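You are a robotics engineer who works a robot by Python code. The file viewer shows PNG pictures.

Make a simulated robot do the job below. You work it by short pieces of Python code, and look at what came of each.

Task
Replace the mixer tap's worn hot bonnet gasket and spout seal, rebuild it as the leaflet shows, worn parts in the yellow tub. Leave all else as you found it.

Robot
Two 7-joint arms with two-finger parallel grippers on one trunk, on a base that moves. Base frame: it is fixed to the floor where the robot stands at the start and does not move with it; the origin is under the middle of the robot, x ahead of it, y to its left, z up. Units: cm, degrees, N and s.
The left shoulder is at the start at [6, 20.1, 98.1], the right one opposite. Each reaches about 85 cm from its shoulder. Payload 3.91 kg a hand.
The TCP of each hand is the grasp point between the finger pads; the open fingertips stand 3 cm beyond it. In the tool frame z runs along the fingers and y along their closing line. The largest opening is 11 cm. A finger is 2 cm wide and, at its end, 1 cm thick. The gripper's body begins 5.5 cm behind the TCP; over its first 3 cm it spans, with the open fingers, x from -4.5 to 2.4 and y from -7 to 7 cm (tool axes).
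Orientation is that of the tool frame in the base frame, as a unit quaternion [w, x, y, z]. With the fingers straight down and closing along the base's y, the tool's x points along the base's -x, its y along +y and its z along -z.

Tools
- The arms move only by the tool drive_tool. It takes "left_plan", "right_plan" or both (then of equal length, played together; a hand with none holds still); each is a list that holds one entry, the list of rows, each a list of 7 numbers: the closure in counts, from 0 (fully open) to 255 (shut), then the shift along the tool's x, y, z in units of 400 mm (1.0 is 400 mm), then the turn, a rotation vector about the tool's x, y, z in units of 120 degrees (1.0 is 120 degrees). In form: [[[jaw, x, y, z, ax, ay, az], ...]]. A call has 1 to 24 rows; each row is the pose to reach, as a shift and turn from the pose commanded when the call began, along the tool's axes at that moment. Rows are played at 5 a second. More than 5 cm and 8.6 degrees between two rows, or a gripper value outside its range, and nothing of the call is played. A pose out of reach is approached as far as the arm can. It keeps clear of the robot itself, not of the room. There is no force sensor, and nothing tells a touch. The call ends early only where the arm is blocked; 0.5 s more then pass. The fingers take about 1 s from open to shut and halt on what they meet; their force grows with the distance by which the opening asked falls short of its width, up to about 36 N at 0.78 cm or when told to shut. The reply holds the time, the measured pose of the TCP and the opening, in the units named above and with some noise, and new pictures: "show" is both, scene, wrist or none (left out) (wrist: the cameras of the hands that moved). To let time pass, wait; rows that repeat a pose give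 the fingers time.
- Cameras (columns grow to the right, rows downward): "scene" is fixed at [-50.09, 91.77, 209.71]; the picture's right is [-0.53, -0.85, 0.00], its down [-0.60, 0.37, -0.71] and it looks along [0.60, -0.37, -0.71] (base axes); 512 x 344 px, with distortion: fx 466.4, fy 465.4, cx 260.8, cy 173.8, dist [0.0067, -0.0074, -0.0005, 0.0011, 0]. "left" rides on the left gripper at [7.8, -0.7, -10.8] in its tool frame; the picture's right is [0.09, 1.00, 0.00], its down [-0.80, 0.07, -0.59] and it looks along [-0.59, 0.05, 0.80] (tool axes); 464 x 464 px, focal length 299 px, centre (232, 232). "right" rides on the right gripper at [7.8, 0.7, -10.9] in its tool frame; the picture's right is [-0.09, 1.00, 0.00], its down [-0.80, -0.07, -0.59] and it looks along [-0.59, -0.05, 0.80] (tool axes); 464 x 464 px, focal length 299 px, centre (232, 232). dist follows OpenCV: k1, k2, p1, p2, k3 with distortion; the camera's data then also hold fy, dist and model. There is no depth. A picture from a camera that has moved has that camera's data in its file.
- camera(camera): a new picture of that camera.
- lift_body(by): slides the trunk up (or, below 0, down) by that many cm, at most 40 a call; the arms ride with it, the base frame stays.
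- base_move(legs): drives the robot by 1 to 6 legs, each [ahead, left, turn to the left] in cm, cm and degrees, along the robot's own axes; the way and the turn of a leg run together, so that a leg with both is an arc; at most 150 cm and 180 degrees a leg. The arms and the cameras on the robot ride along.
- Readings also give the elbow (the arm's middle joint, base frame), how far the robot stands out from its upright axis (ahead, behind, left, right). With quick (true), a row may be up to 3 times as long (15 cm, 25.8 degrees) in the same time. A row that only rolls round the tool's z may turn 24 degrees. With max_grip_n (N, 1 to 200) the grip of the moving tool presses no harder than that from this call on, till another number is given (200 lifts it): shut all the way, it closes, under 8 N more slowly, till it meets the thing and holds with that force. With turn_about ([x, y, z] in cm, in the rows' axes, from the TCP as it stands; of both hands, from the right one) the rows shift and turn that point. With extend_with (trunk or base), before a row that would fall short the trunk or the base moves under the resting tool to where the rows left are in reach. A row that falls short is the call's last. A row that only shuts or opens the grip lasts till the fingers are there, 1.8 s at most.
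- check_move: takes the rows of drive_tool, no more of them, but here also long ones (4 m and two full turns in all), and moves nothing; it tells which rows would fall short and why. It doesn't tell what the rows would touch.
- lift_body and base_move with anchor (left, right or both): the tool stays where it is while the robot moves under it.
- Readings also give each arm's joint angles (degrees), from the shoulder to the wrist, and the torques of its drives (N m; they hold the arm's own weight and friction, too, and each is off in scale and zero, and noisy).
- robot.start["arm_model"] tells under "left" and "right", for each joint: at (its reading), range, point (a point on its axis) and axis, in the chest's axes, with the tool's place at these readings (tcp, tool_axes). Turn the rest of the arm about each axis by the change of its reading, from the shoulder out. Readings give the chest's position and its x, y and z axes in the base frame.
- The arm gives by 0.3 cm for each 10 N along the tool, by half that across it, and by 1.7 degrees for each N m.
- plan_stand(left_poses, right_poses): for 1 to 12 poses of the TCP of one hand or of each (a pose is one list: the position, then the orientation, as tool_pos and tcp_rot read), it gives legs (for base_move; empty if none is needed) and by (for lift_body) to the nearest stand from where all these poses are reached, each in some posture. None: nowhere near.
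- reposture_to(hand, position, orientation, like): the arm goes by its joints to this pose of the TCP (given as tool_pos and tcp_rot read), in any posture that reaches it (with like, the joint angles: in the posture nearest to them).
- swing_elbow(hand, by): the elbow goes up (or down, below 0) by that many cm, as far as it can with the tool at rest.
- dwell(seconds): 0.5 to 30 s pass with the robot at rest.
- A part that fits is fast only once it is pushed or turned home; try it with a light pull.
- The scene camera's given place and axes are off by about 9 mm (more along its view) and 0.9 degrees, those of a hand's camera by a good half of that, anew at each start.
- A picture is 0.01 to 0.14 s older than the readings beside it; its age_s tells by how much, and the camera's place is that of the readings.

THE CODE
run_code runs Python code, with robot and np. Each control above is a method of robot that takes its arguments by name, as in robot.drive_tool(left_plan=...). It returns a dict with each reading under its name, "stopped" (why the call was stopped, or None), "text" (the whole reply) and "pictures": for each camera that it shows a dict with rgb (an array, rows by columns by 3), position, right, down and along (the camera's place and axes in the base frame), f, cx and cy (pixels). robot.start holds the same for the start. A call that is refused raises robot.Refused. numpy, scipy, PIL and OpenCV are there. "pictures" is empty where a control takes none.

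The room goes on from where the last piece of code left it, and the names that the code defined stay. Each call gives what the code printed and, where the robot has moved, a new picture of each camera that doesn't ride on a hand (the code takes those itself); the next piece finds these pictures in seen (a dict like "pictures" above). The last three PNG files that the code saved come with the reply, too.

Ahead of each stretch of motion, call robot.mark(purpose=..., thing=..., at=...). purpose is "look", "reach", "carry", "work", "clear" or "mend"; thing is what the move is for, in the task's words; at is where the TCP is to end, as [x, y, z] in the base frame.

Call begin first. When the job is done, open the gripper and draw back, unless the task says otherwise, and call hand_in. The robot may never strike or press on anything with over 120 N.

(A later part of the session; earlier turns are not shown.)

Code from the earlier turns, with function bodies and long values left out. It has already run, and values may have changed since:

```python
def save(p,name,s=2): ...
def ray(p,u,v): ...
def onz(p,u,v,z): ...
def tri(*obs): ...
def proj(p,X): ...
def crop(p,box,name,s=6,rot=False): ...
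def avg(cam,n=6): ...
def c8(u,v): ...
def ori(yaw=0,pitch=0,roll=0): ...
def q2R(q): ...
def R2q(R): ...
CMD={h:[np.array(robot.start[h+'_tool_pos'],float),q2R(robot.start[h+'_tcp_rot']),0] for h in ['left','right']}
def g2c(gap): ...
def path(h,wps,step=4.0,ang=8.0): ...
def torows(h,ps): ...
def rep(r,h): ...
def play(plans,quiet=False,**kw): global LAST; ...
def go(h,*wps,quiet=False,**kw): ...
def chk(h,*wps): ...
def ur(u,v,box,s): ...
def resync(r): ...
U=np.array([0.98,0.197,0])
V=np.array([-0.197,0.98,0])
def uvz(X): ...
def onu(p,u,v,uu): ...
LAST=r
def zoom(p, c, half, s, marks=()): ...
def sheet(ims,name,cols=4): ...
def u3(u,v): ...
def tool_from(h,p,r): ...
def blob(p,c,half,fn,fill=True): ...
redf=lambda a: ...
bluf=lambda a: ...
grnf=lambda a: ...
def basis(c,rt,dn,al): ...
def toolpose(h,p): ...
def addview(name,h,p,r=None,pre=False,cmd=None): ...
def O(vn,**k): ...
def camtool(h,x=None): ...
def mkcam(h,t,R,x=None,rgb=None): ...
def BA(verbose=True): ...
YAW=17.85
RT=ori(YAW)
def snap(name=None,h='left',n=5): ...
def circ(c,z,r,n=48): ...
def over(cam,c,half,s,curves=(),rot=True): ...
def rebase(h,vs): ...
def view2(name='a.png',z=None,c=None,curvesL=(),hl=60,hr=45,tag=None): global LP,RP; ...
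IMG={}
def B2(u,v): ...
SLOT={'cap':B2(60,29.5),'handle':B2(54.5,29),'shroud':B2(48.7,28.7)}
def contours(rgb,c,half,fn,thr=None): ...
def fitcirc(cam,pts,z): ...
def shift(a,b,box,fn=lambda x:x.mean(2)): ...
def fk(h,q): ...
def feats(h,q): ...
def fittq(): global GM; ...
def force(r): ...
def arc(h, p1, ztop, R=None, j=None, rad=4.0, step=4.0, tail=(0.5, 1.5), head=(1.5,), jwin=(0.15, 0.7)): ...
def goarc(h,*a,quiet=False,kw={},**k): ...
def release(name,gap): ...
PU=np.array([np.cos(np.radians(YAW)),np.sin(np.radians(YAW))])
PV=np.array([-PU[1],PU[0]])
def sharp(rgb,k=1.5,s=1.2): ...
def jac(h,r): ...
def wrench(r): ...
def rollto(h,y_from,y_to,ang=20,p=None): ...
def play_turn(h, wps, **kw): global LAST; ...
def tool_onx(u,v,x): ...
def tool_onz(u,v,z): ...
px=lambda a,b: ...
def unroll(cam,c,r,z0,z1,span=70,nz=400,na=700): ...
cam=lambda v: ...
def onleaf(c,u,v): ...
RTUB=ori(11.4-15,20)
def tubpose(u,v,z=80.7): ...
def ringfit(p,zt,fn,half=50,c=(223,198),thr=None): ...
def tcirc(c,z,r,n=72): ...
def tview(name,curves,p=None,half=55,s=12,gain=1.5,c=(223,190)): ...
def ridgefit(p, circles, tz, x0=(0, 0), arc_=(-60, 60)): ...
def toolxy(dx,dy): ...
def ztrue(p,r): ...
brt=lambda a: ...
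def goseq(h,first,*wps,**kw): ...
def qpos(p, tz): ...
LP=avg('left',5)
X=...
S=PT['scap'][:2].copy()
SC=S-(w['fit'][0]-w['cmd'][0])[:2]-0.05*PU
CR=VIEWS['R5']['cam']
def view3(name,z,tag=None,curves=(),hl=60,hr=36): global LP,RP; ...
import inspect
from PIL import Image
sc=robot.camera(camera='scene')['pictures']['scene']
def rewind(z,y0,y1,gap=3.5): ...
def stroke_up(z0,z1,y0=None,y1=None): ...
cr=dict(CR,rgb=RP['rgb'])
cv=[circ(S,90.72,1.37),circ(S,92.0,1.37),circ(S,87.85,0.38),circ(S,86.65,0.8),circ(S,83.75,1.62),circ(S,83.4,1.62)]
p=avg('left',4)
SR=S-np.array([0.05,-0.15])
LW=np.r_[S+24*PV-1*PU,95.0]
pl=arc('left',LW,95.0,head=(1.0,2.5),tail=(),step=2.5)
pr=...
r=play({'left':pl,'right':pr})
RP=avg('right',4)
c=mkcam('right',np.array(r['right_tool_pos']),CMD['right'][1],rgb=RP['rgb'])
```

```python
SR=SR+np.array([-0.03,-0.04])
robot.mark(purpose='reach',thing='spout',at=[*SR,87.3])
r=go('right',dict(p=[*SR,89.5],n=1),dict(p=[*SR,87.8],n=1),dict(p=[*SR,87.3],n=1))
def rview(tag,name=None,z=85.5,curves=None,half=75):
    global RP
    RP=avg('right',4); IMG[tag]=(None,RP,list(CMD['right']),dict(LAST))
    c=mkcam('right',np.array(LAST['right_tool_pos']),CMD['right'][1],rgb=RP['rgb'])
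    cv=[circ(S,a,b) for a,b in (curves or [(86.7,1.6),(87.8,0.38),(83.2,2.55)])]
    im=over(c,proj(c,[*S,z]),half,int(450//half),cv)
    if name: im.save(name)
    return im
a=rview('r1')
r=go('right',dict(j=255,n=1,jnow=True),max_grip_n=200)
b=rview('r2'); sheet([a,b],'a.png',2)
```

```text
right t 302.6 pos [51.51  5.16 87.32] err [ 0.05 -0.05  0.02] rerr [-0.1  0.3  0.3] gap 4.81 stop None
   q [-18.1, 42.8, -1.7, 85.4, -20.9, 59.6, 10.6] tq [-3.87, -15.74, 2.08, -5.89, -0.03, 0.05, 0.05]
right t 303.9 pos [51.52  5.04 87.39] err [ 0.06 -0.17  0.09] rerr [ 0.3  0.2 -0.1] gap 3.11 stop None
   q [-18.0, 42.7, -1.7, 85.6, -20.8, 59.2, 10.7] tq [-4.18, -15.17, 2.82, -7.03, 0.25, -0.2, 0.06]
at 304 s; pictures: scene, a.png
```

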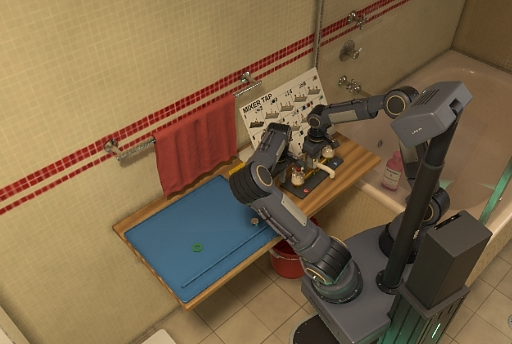

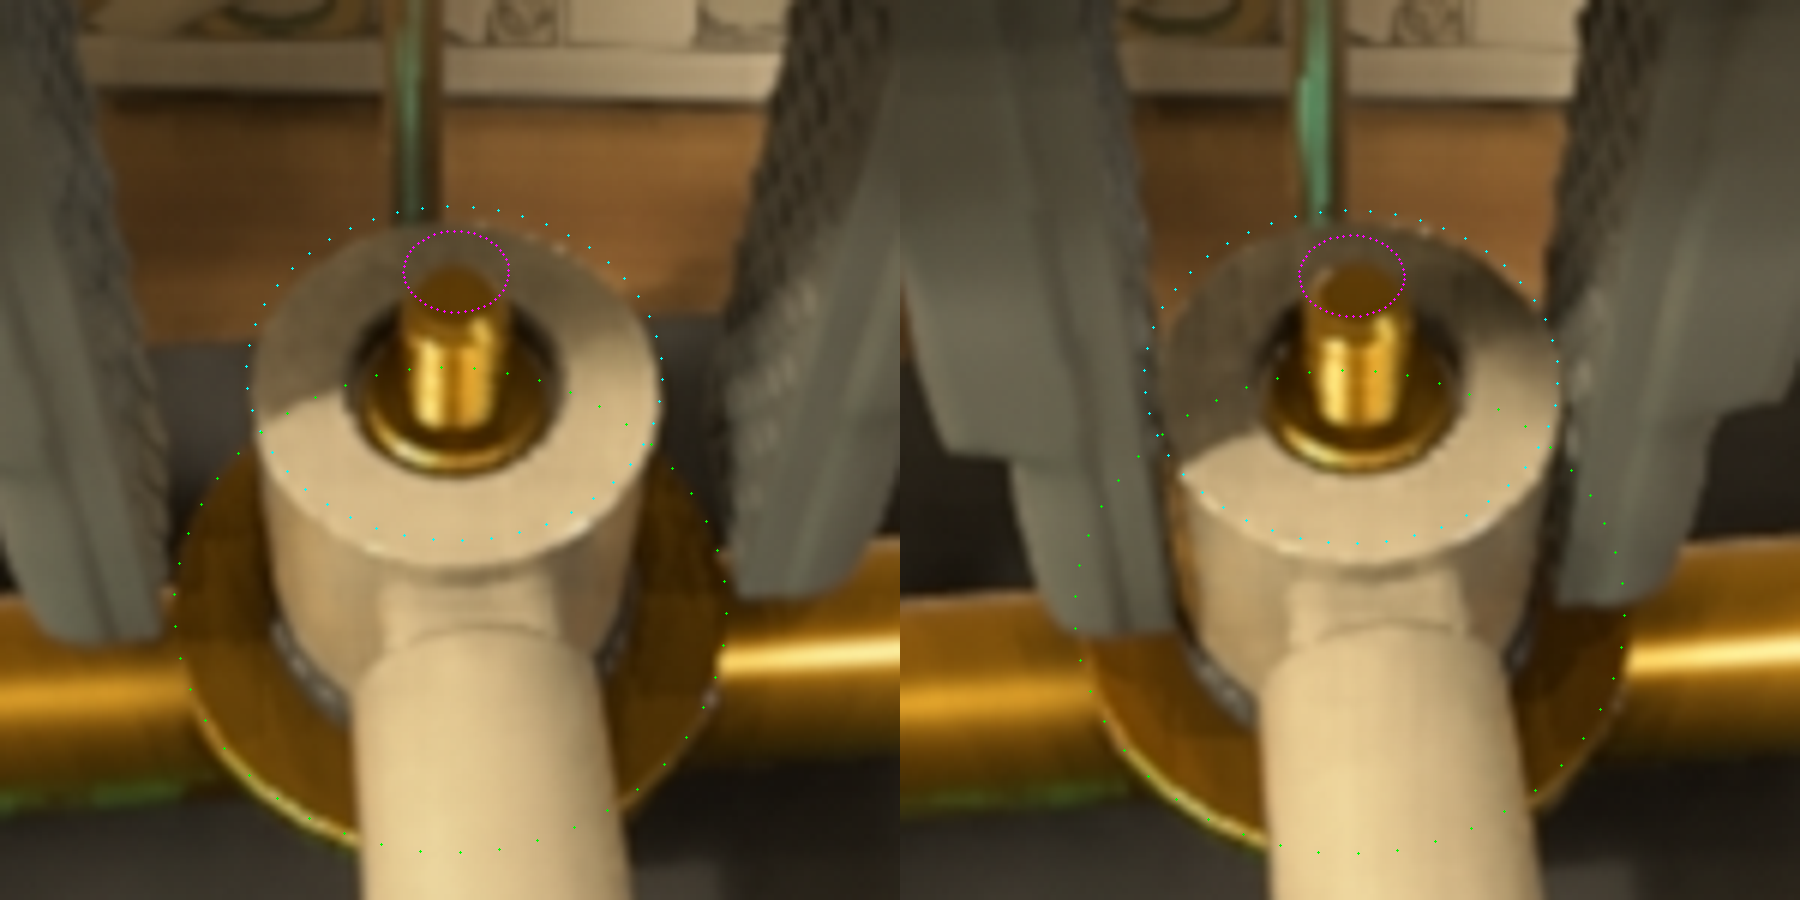

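```python
robot.mark(purpose='carry',thing='spout',at=[*SR,92.3])
r=go('right',dict(p=[*SR,87.8],n=1),dict(p=[*SR,88.6],n=1)); a=rview('r3')
if abs(r['right_tool_pos'][2]-88.6)<0.25:
    r=go('right',dict(p=[*SR,90.4],n=2)); b=rview('r4')
    r=go('right',dict(p=[*SR,92.3],n=2)); c=rview('r5')
    sheet([a.resize((600,600)),b.resize((600,600)),c.resize((600,600))],'a.png',3)
else: a.save('a.png')
LP=avg('left',4); Image.fromarray(np.asarray(LP['rgb']).astype(np.uint8)).rotate(180).resize((928,928),Image.BICUBIC).save('b.png')
Image.fromarray(np.asarray(RP['rgb']).astype(np.uint8)).rotate(180).resize((928,928),Image.BICUBIC).save('c.png')
```

```text
right t 304.7 pos [51.64  5.08 88.61] err [ 0.18 -0.13  0.01] rerr [0.2 0.4 0.1] gap 3.11 stop None
   q [-18.3, 41.8, -1.5, 84.7, -20.4, 61.3, 10.4] tq [-4.09, -16.54, 3.36, -7.65, 0.26, -0.58, -0.05]
right t 305.4 pos [51.7   5.21 90.44] err [ 0.24 -0.    0.04] rerr [ 0.1  0.1 -0. ] gap 3.11 stop None
   q [-19.0, 40.2, -1.3, 83.6, -20.1, 63.9, 10.3] tq [-3.72, -15.1, 1.99, -6.99, -0.05, 0.15, 0.02]
right t 306.3 pos [51.6   5.01 92.42] err [ 0.14 -0.2   0.12] rerr [ 0.1  0.1 -0. ] gap 3.11 stop None
   q [-19.5, 38.8, -1.0, 82.3, -19.8, 66.7, 9.9] tq [-3.97, -15.3, 2.29, -6.82, 0.08, 0.15, -0.03]
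at 306 s; pictures: scene, a.png, b.png, c.png
```

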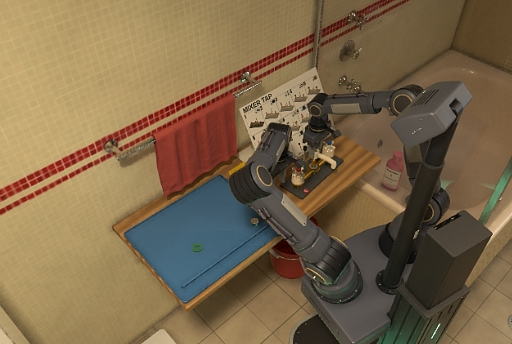

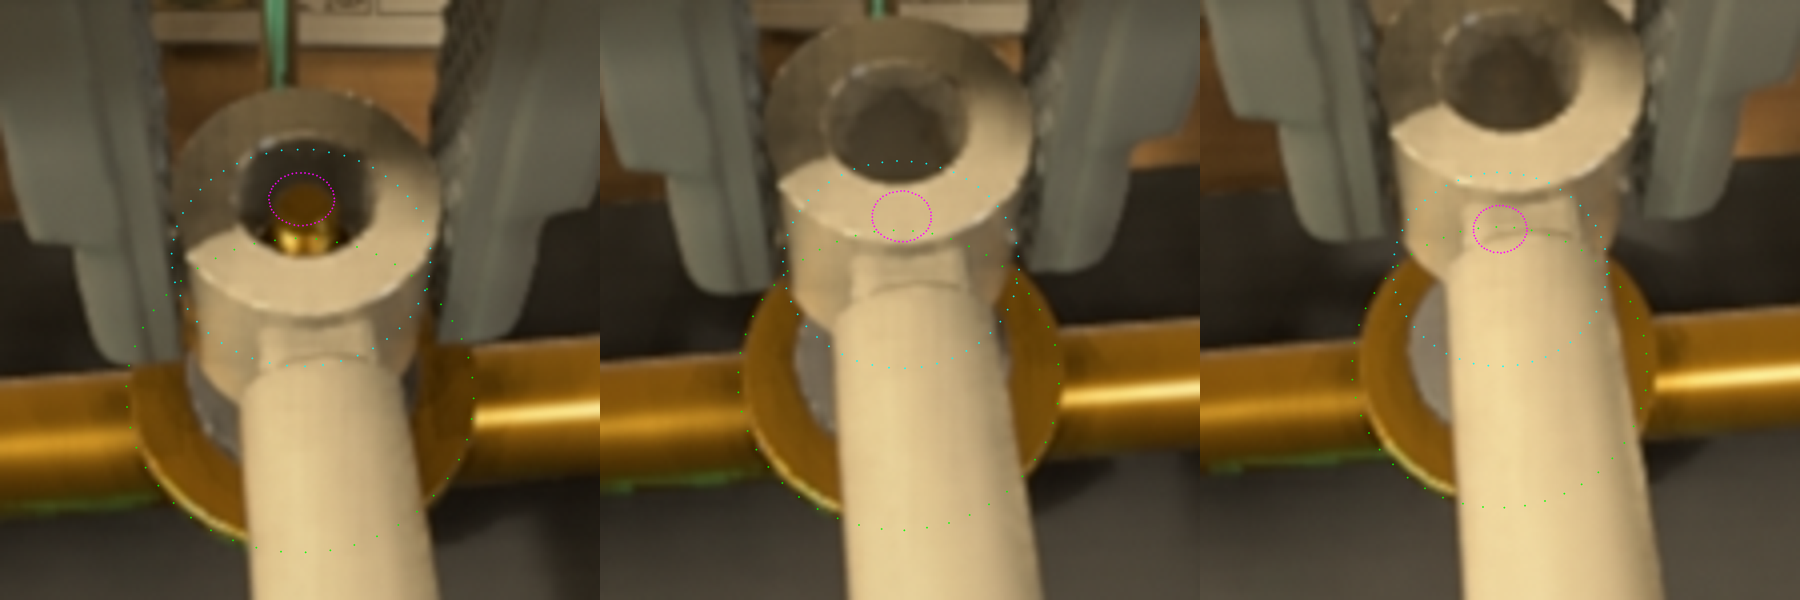

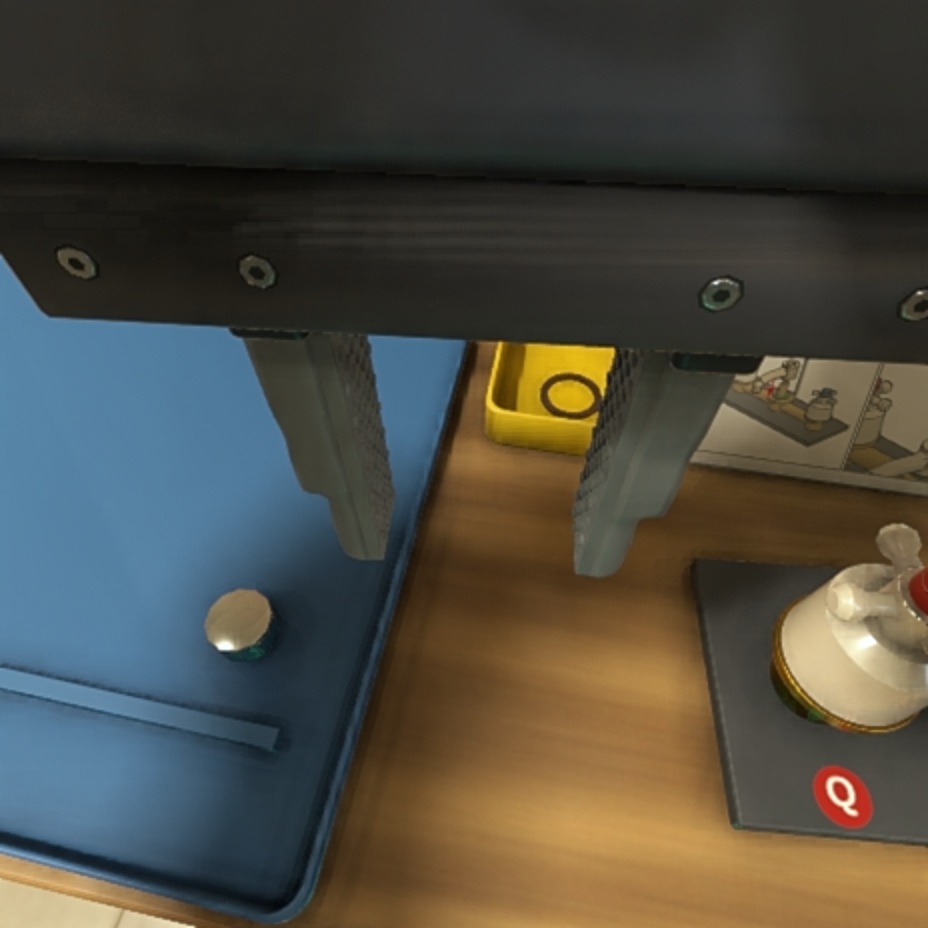

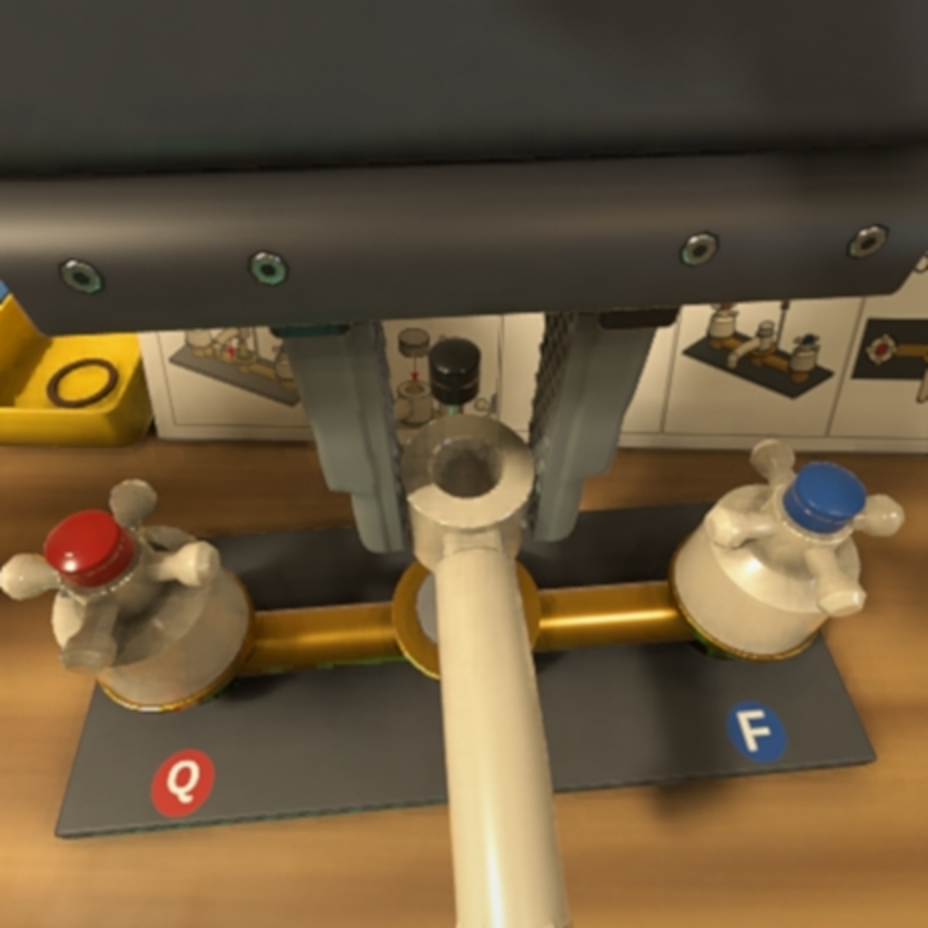

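```python
for P_,y_,pt_ in [((40,-10,97),50,40),((40,-10,97),35,40),((41,-10,97),35,40),((42,-10,96),33,38),((42,-11,96),33,38),((41.5,-10,96),30,38)]:
    c=mkcam('right',np.array(P_,float),ori(y_,pt_)); d=np.r_[S,83.6]-c['position']
    R_=ori(y_,pt_)
    print(P_,y_,pt_,proj(c,[*S,83.6]).round(),proj(c,[*S,88]).round(),'dist',np.linalg.norm(d).round(1),'elev',np.degrees(np.arctan2(-d[2],np.linalg.norm(d[:2]))).round(),'az',(np.degrees(np.arctan2(d[1],d[0]))-YAW).round(),'noz',(np.array(P_)+R_.apply([9,0,3.9])).round(1),
      'body',[ ((np.array(P_)+R_.apply(q))[:2]-S)@np.c_[PU,PV].round(3) for q in [(-4.5,7,-5.5),(-1.6,0,3.6)]])
chk('right',dict(p=[*SR,96]),dict(p=[41,-10,96.5],R=ori(34,38)))
```

```text
(40, -10, 97) 50 40 [244. 161.] [246. 197.] dist 35.9 elev 27.0 az 32.0 noz [ 37.2 -13.4  88.2] body [array([-19.42034333,  -4.95296514]), array([-12.62359758,  -8.95294433])]
(40, -10, 97) 35 40 [287. 155.] [290. 191.] dist 35.4 elev 27.0 az 26.0 noz [ 36.4 -12.5  88.2] body [array([-17.76831911,  -4.17036613]), array([-12.23843765,  -9.79317658])]
(41, -10, 97) 35 40 [293. 151.] [297. 188.] dist 34.8 elev 28.0 az 28.0 noz [ 37.4 -12.5  88.2] body [array([-16.81631911,  -4.47736613]), array([-11.28643765, -10.10017658])]
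(42, -10, 96) 33 38 [306. 160.] [311. 199.] dist 33.7 elev 27.0 az 28.0 noz [ 38.1 -12.6  87.4] body [array([-15.39087555,  -4.6487801 ]), array([-10.36046897, -10.54221655])]
(42, -11, 96) 33 38 [313. 162.] [318. 200.] dist 34.4 elev 27.0 az 29.0 noz [ 38.1 -13.6  87.4] body [array([-15.69787555,  -5.6007801 ]), array([-10.66746897, -11.49421655])]
(41.5, -10, 96) 30 38 [311. 160.] [316. 199.] dist 33.9 elev 27.0 az 26.0 noz [ 37.4 -12.3  87.4] body [array([-15.50864257,  -4.41705528]), array([-10.79356861, -10.56568612])]
every row is in reach
at 306 s; pictures: scene
```

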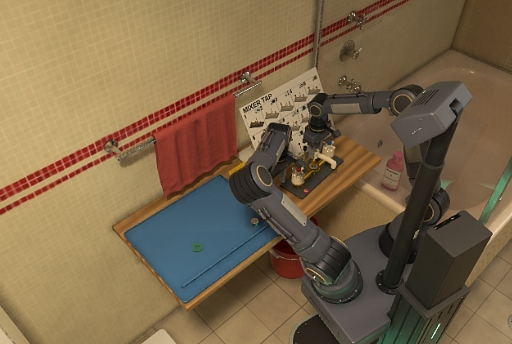

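```python
RH=(np.array([41.5,-10.3,96.0]),ori(33,38))
robot.mark(purpose='reach',thing='worn spout seal',at=[*SC,86.45])
pr=path('right',[dict(p=[*SR,94.0],n=1),dict(p=[50.6,3.6,95.8],R=ori(19.3,4),n=1),dict(p=[42.3,-9.1,96.1],R=ori(32,35),n=5),dict(p=RH[0],R=RH[1],n=1)])
pl=[tuple(CMD['left'])]*3+path('left',[dict(p=np.r_[SC+21*PV-0.8*PU,95.0],n=1),dict(p=np.r_[SC+3*PV,95.0],n=5),dict(p=np.r_[SC+0.7*PV,94.2],n=1),dict(p=[*SC,92.6],n=1),dict(p=[*SC,91.0],n=1)])
r=play({'left':pl,'right':pr}); print(r['right_elbow'],np.array(r['right_elbow'][:2])@PV,wrench(r))
RP=avg('right',5); CR=mkcam('right',np.array(r['right_tool_pos']),q2R(r['right_tcp_rot']),rgb=RP['rgb'])
view3('a.png',85,'o0',curves=[(83.75,1.65),(87.7,0.38),(86.3,0.68),(83.2,2.55)],hl=60,hr=36)
Image.fromarray(np.asarray(RP['rgb']).astype(np.uint8)).rotate(180).resize((928,928),Image.BICUBIC).save('c.png')
```

```text
left t 309.8 pos [51.54  5.07 90.87] err [ 0.12 -0.06 -0.13] rerr [ 0.  0. -0.] gap 4.61 stop None
   q [-15.2, 64.2, 43.1, 62.8, -52.8, 84.2, 76.8] tq [-6.43, -18.19, 4.93, -4.53, 0.12, -0.05, 0.14]
right t 309.8 pos [ 41.52 -10.37  96.01] err [ 0.02 -0.07  0.01] rerr [0.  0.  0.1] gap 3.11 stop None
   q [9.5, -1.6, -3.3, 124.1, 19.1, 28.6, -66.0] tq [-1.59, -6.99, 2.26, -6.81, 0.44, -0.21, 0.01]
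[5.27, -17.59, 129.88] -18.35864959822219 ('F(u,v,z) on hand', array([ 0.1,  0.2, -0. ]), 't7', np.float64(0.05))
at 310 s; pictures: scene, a.png, c.png
```

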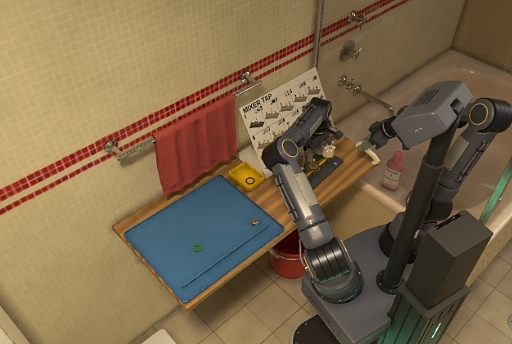

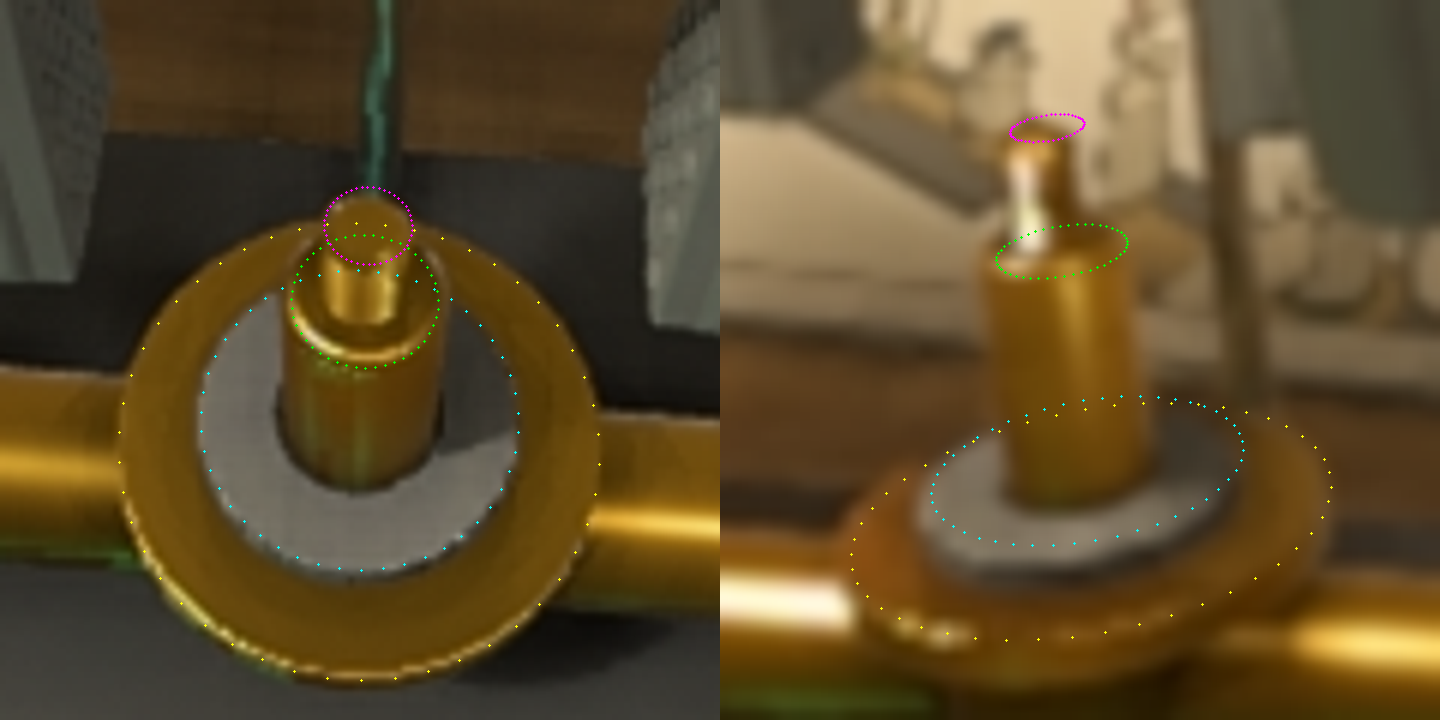

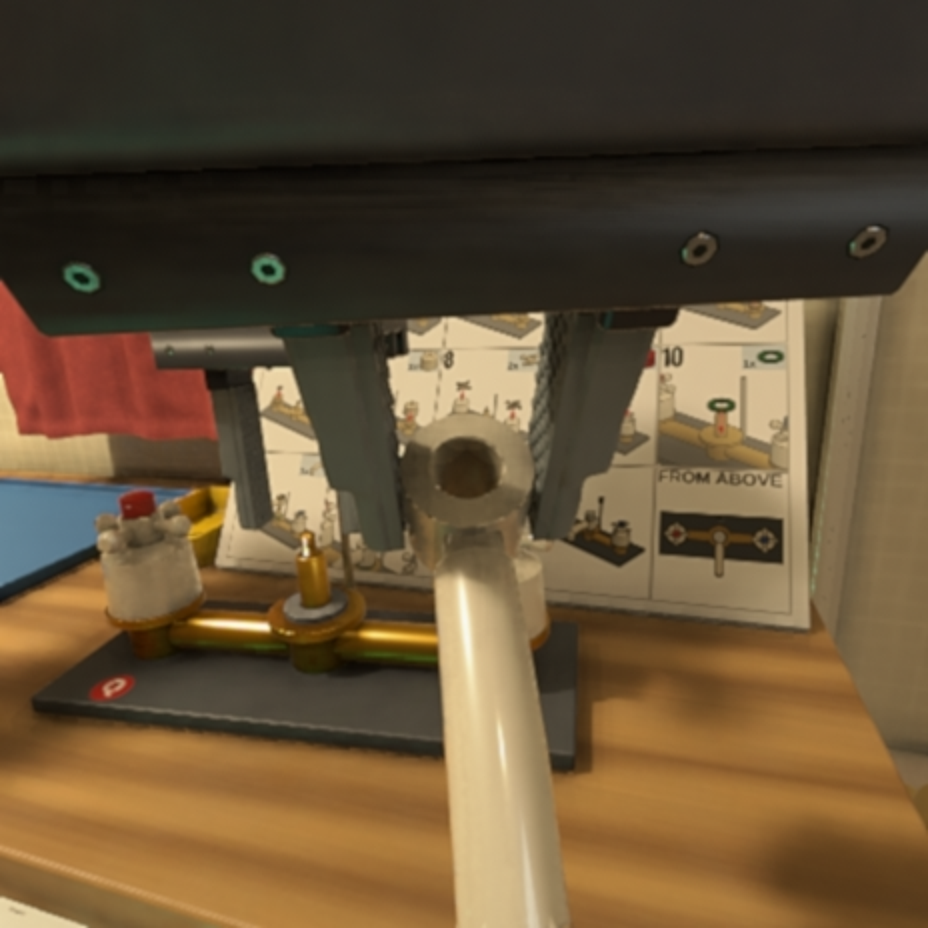

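```python
robot.mark(purpose='reach',thing='worn spout seal',at=[*SC,86.45])
r=go('left',dict(p=[*SC,88.5],n=1),dict(p=[*SC,87.0],n=1),dict(p=[*SC,86.6],n=1),dict(p=[*SC,86.42],n=1)); print(wrench(r))
view3('a.png',84.2,'o1',curves=[(83.75,1.65),(83.2,2.55)],hl=60,hr=36); print(ztrue(LP,r))
```

```text
left t 310.9 pos [51.42  5.13 86.45] err [-0.    0.    0.03] rerr [-0.   0.1 -0. ] gap 4.61 stop None
   q [-13.9, 66.9, 40.7, 66.0, -54.1, 78.6, 78.2] tq [-6.64, -18.48, 4.95, -4.19, 0.0, -0.06, 0.14]
('F(u,v,z) on hand', array([-0.2,  0.1, -0.1]), 't7', np.float64(0.05))
86.46
at 311 s; pictures: scene, a.png
```

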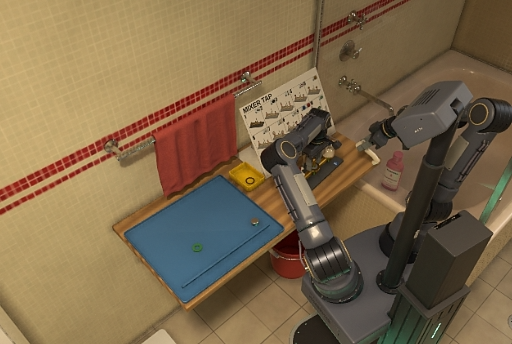

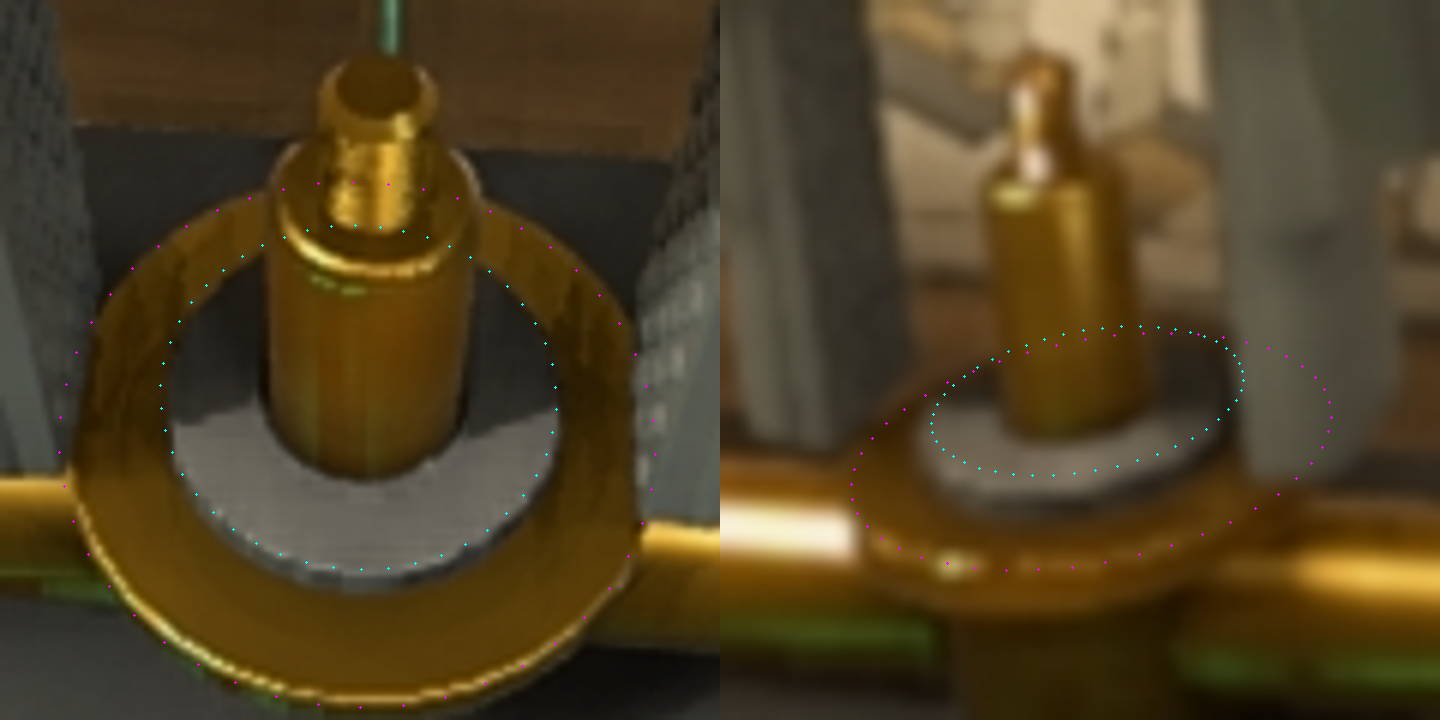

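```python
r=go('left',dict(p=[*SC,86.33],n=1),dict(j=255,n=1,jnow=True),max_grip_n=15); print(wrench(r))
view3('a.png',84.2,'o2',curves=[(83.68,1.63),(83.2,2.55)],hl=60,hr=36); print(ztrue(LP,r))
```

```text
left t 312.3 pos [51.5   5.09 86.26] err [ 0.08 -0.04 -0.07] rerr [ 0.  0. -0.] gap 3.32 stop None
   q [-13.9, 66.9, 40.5, 65.9, -54.2, 78.5, 78.1] tq [-7.26, -17.75, 4.87, -4.71, 0.1, 0.1, 0.04]
('F(u,v,z) on hand', array([ 0.3, -0.2, -0.3]), 't7', np.float64(-0.05))
86.29
at 312 s; pictures: scene, a.png
```

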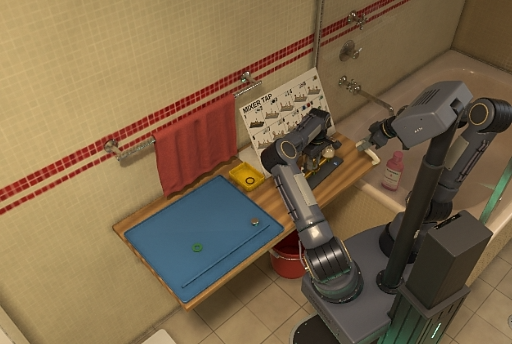

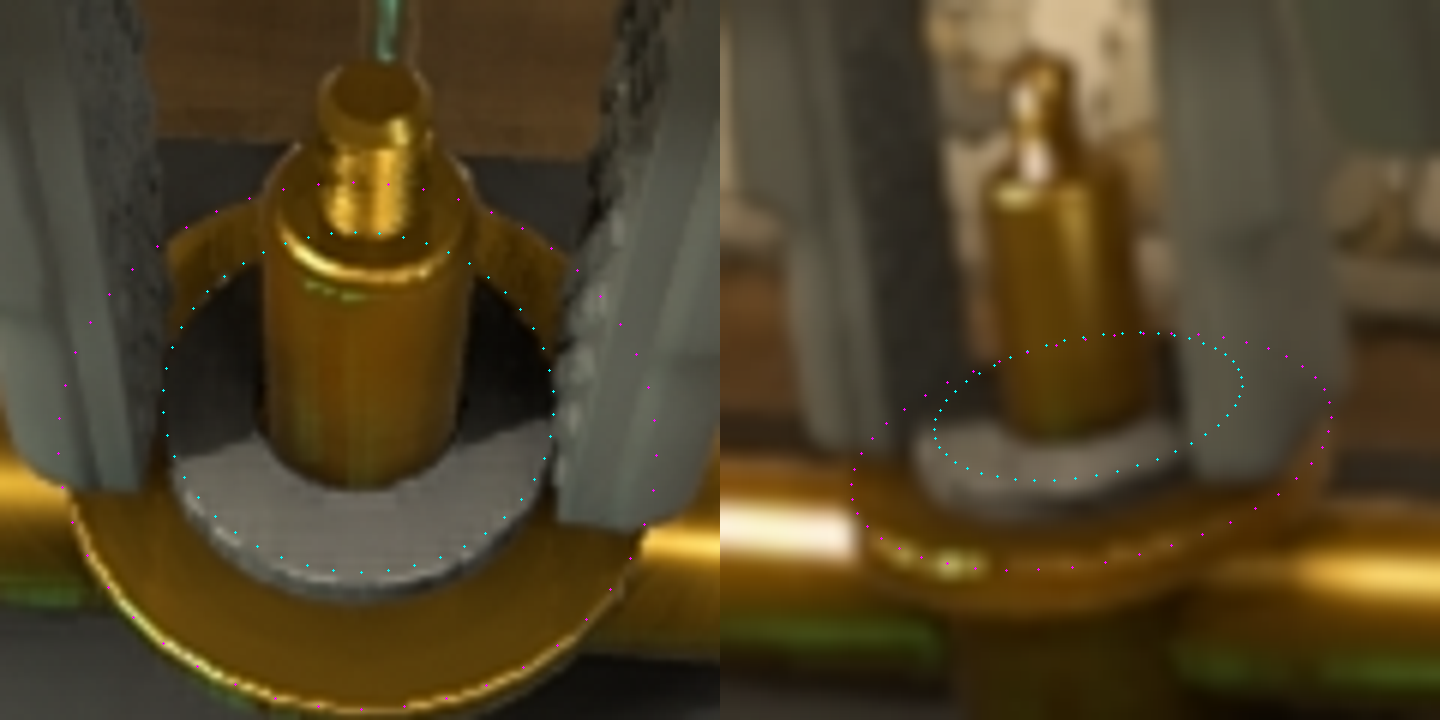

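```python
pt=tubpose(65,15.9); print(pt)
robot.mark(purpose='carry',thing='worn spout seal',at=list(tubpose(66.5,16.5)))
r=go('left',dict(p=[*SC,86.6],n=1),dict(p=[*SC,87.3],n=1)); print(wrench(r))
view3('a.png',85,'o3',curves=[(84.65,1.63),(83.2,2.55)],hl=60,hr=36); print(ztrue(LP,r))
if wrench(r)[1][2]>-4:
    r=go('left',dict(p=[*SC,89.0],n=3)); print(wrench(r))
    view3('b.png',86,'o4',curves=[(86.35,1.63),(83.2,2.55)],hl=60,hr=36); print(ztrue(LP,r))
```

```text
[59.54366427 28.45142687 83.51907786]
left t 313.1 pos [51.46  5.02 87.35] err [ 0.04 -0.11  0.05] rerr [ 0.  0. -0.] gap 3.32 stop None
   q [-14.3, 66.1, 40.7, 65.4, -53.5, 79.5, 77.8] tq [-7.17, -17.89, 5.08, -4.77, 0.1, 0.12, 0.04]
('F(u,v,z) on hand', array([ 0.4, -0.3, -0.8]), 't7', np.float64(-0.05))
87.37
left t 314.2 pos [51.51  5.1  88.91] err [ 0.09 -0.03 -0.09] rerr [ 0.  0. -0.] gap 3.32 stop None
   q [-15.0, 65.0, 41.0, 64.2, -52.5, 81.3, 77.1] tq [-7.38, -17.56, 4.79, -5.01, 0.03, 0.12, 0.13]
('F(u,v,z) on hand', array([ 0.1, -0.2, -0.5]), 't7', np.float64(0.04))
88.95
at 314 s; pictures: scene, a.png, b.png
```

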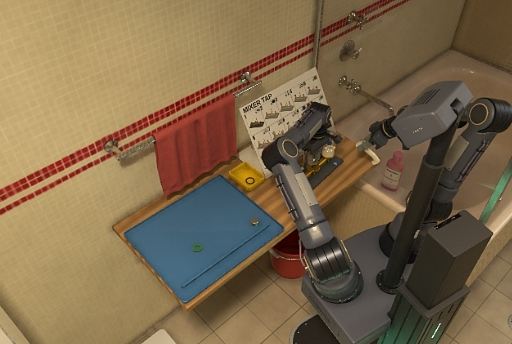

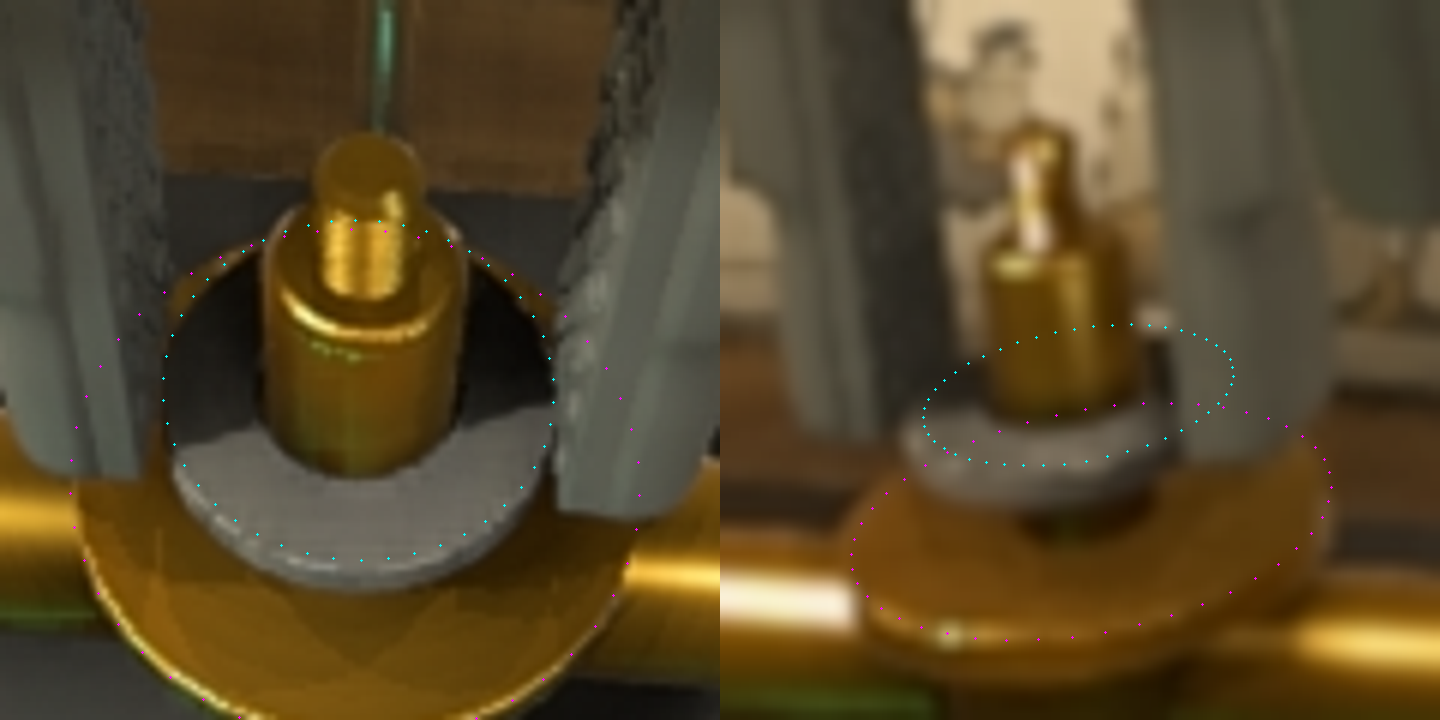

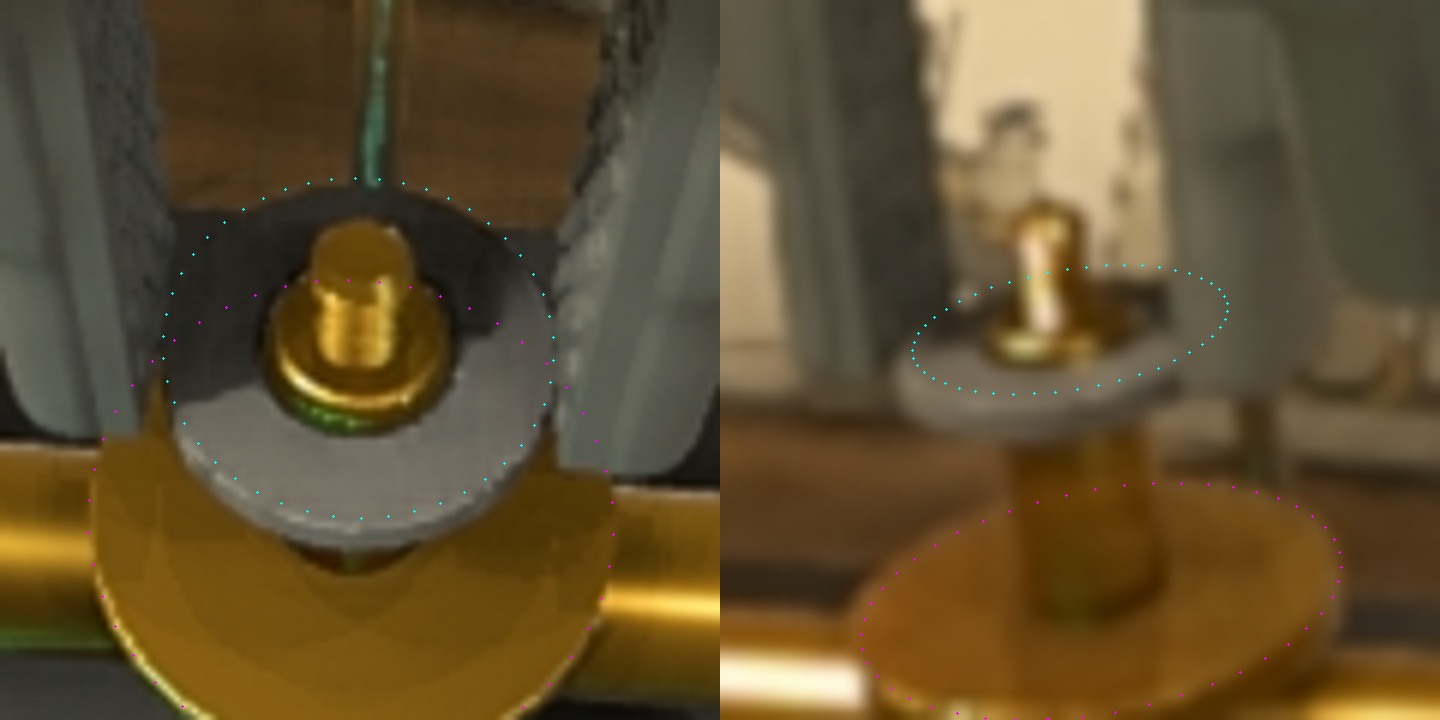

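```python
p,_,cm,L=IMG['s8']; c=mkcam('left',np.array(L['left_tool_pos']),cm[1],rgb=p['rgb'])
for px in [(464-203/2.5,464-465/2.5),(464-165/2.5,464-470/2.5),(464-243/2.5,464-458/2.5)]:
    X=onz(c,px,79.8); print(X,X[:2]@PU,X[:2]@PV)
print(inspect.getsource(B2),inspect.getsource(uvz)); print(U,V,PU,PV)
X=onz(c,(464-203/2.5,464-465/2.5),79.8); print(uvz(X))
print(RTUB.as_matrix().round(3))
sc=avg('scene',4); crop(sc,(205,135,285,205),'a.png',12)
```

```text
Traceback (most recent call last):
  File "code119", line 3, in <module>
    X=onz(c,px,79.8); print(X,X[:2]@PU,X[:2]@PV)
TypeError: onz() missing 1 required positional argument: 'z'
at 314 s; pictures: none, as the robot has not moved
```

```python
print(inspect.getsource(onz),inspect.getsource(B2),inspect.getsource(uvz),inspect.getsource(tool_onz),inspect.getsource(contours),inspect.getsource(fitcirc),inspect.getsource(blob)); print(U,V,PU,PV)
for px in [(464-203/2.5,464-465/2.5),(464-165/2.5,464-470/2.5),(464-243/2.5,464-458/2.5)]:
    X=onz(c,*px,79.8); print(X,uvz(X))
print(RTUB.as_matrix().round(3))
sc=avg('scene',4); crop(sc,(205,135,285,205),'a.png',12)
```

```text
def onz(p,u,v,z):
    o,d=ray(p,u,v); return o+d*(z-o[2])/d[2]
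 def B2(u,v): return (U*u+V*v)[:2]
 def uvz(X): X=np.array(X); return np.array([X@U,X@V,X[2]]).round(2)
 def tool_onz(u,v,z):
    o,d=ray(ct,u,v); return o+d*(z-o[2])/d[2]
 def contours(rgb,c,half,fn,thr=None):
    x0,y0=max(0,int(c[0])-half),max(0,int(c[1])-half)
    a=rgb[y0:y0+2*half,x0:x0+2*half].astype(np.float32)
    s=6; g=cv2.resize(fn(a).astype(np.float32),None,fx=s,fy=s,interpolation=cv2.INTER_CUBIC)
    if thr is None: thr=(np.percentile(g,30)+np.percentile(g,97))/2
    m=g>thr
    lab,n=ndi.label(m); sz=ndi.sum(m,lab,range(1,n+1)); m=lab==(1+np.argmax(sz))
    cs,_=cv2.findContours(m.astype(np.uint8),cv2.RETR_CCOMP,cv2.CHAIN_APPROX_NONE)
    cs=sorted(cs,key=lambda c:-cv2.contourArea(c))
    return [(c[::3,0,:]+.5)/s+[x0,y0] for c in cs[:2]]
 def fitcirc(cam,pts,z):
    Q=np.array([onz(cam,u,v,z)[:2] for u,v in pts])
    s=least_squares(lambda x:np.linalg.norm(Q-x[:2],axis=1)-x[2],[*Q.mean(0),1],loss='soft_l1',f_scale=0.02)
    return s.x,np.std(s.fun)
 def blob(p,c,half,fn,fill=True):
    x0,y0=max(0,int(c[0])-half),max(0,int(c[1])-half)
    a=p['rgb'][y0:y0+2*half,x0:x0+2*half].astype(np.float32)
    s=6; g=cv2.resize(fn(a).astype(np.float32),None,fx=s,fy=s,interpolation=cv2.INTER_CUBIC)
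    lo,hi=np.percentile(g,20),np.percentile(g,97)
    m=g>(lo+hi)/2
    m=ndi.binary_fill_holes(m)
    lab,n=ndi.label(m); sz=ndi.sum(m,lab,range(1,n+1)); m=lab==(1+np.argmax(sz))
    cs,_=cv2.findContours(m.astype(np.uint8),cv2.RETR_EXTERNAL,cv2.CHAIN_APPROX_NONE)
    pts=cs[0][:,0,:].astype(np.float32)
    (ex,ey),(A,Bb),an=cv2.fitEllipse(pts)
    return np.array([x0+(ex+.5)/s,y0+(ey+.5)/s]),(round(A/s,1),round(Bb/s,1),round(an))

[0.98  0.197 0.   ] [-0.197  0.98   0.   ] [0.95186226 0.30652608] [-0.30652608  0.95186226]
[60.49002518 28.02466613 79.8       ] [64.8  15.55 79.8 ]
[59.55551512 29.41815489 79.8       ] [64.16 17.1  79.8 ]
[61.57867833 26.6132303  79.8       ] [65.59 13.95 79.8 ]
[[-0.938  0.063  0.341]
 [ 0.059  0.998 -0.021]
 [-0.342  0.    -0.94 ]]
at 314 s; pictures: a.png
```

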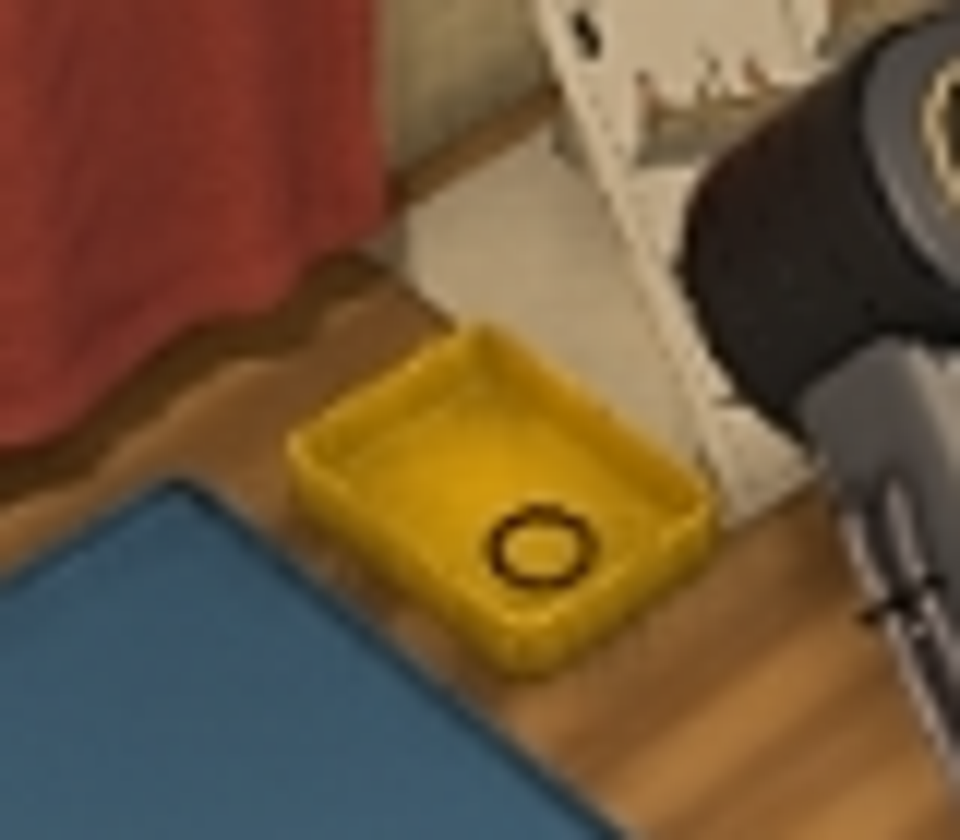

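```python
pt=tubpose(65,15.9)
robot.mark(purpose='carry',thing='worn spout seal',at=list(pt))
r=go('left',dict(p=[*SC,90.0],n=1),dict(p=[*SC,91.5],n=1),quiet=True)
view3('a.png',86,'o5',curves=[(88.85,1.63),(83.2,2.55)],hl=60,hr=36)
r=goarc('left',pt,95.0,R=RTUB,head=(1.5,),tail=(0.5,1.8)); print(wrench(r))
p=avg('left',4); crop(p,(130,100,320,290),'b.png',5,rot=True)
```

```text
left t 317.9 pos [59.67 28.44 83.39] err [ 0.13 -0.01 -0.13] rerr [-0.3  0.1  0.1] gap 3.32 stop None
   q [17.1, 52.1, 39.7, 87.4, -71.8, 52.4, 47.7] tq [-6.55, -16.82, 5.5, -4.32, -0.15, -0.23, 0.08]
('F(u,v,z) on hand', array([-0.4,  0. , -0.8]), 't7', np.float64(-0.01))
at 318 s; pictures: scene, a.png, b.png
```

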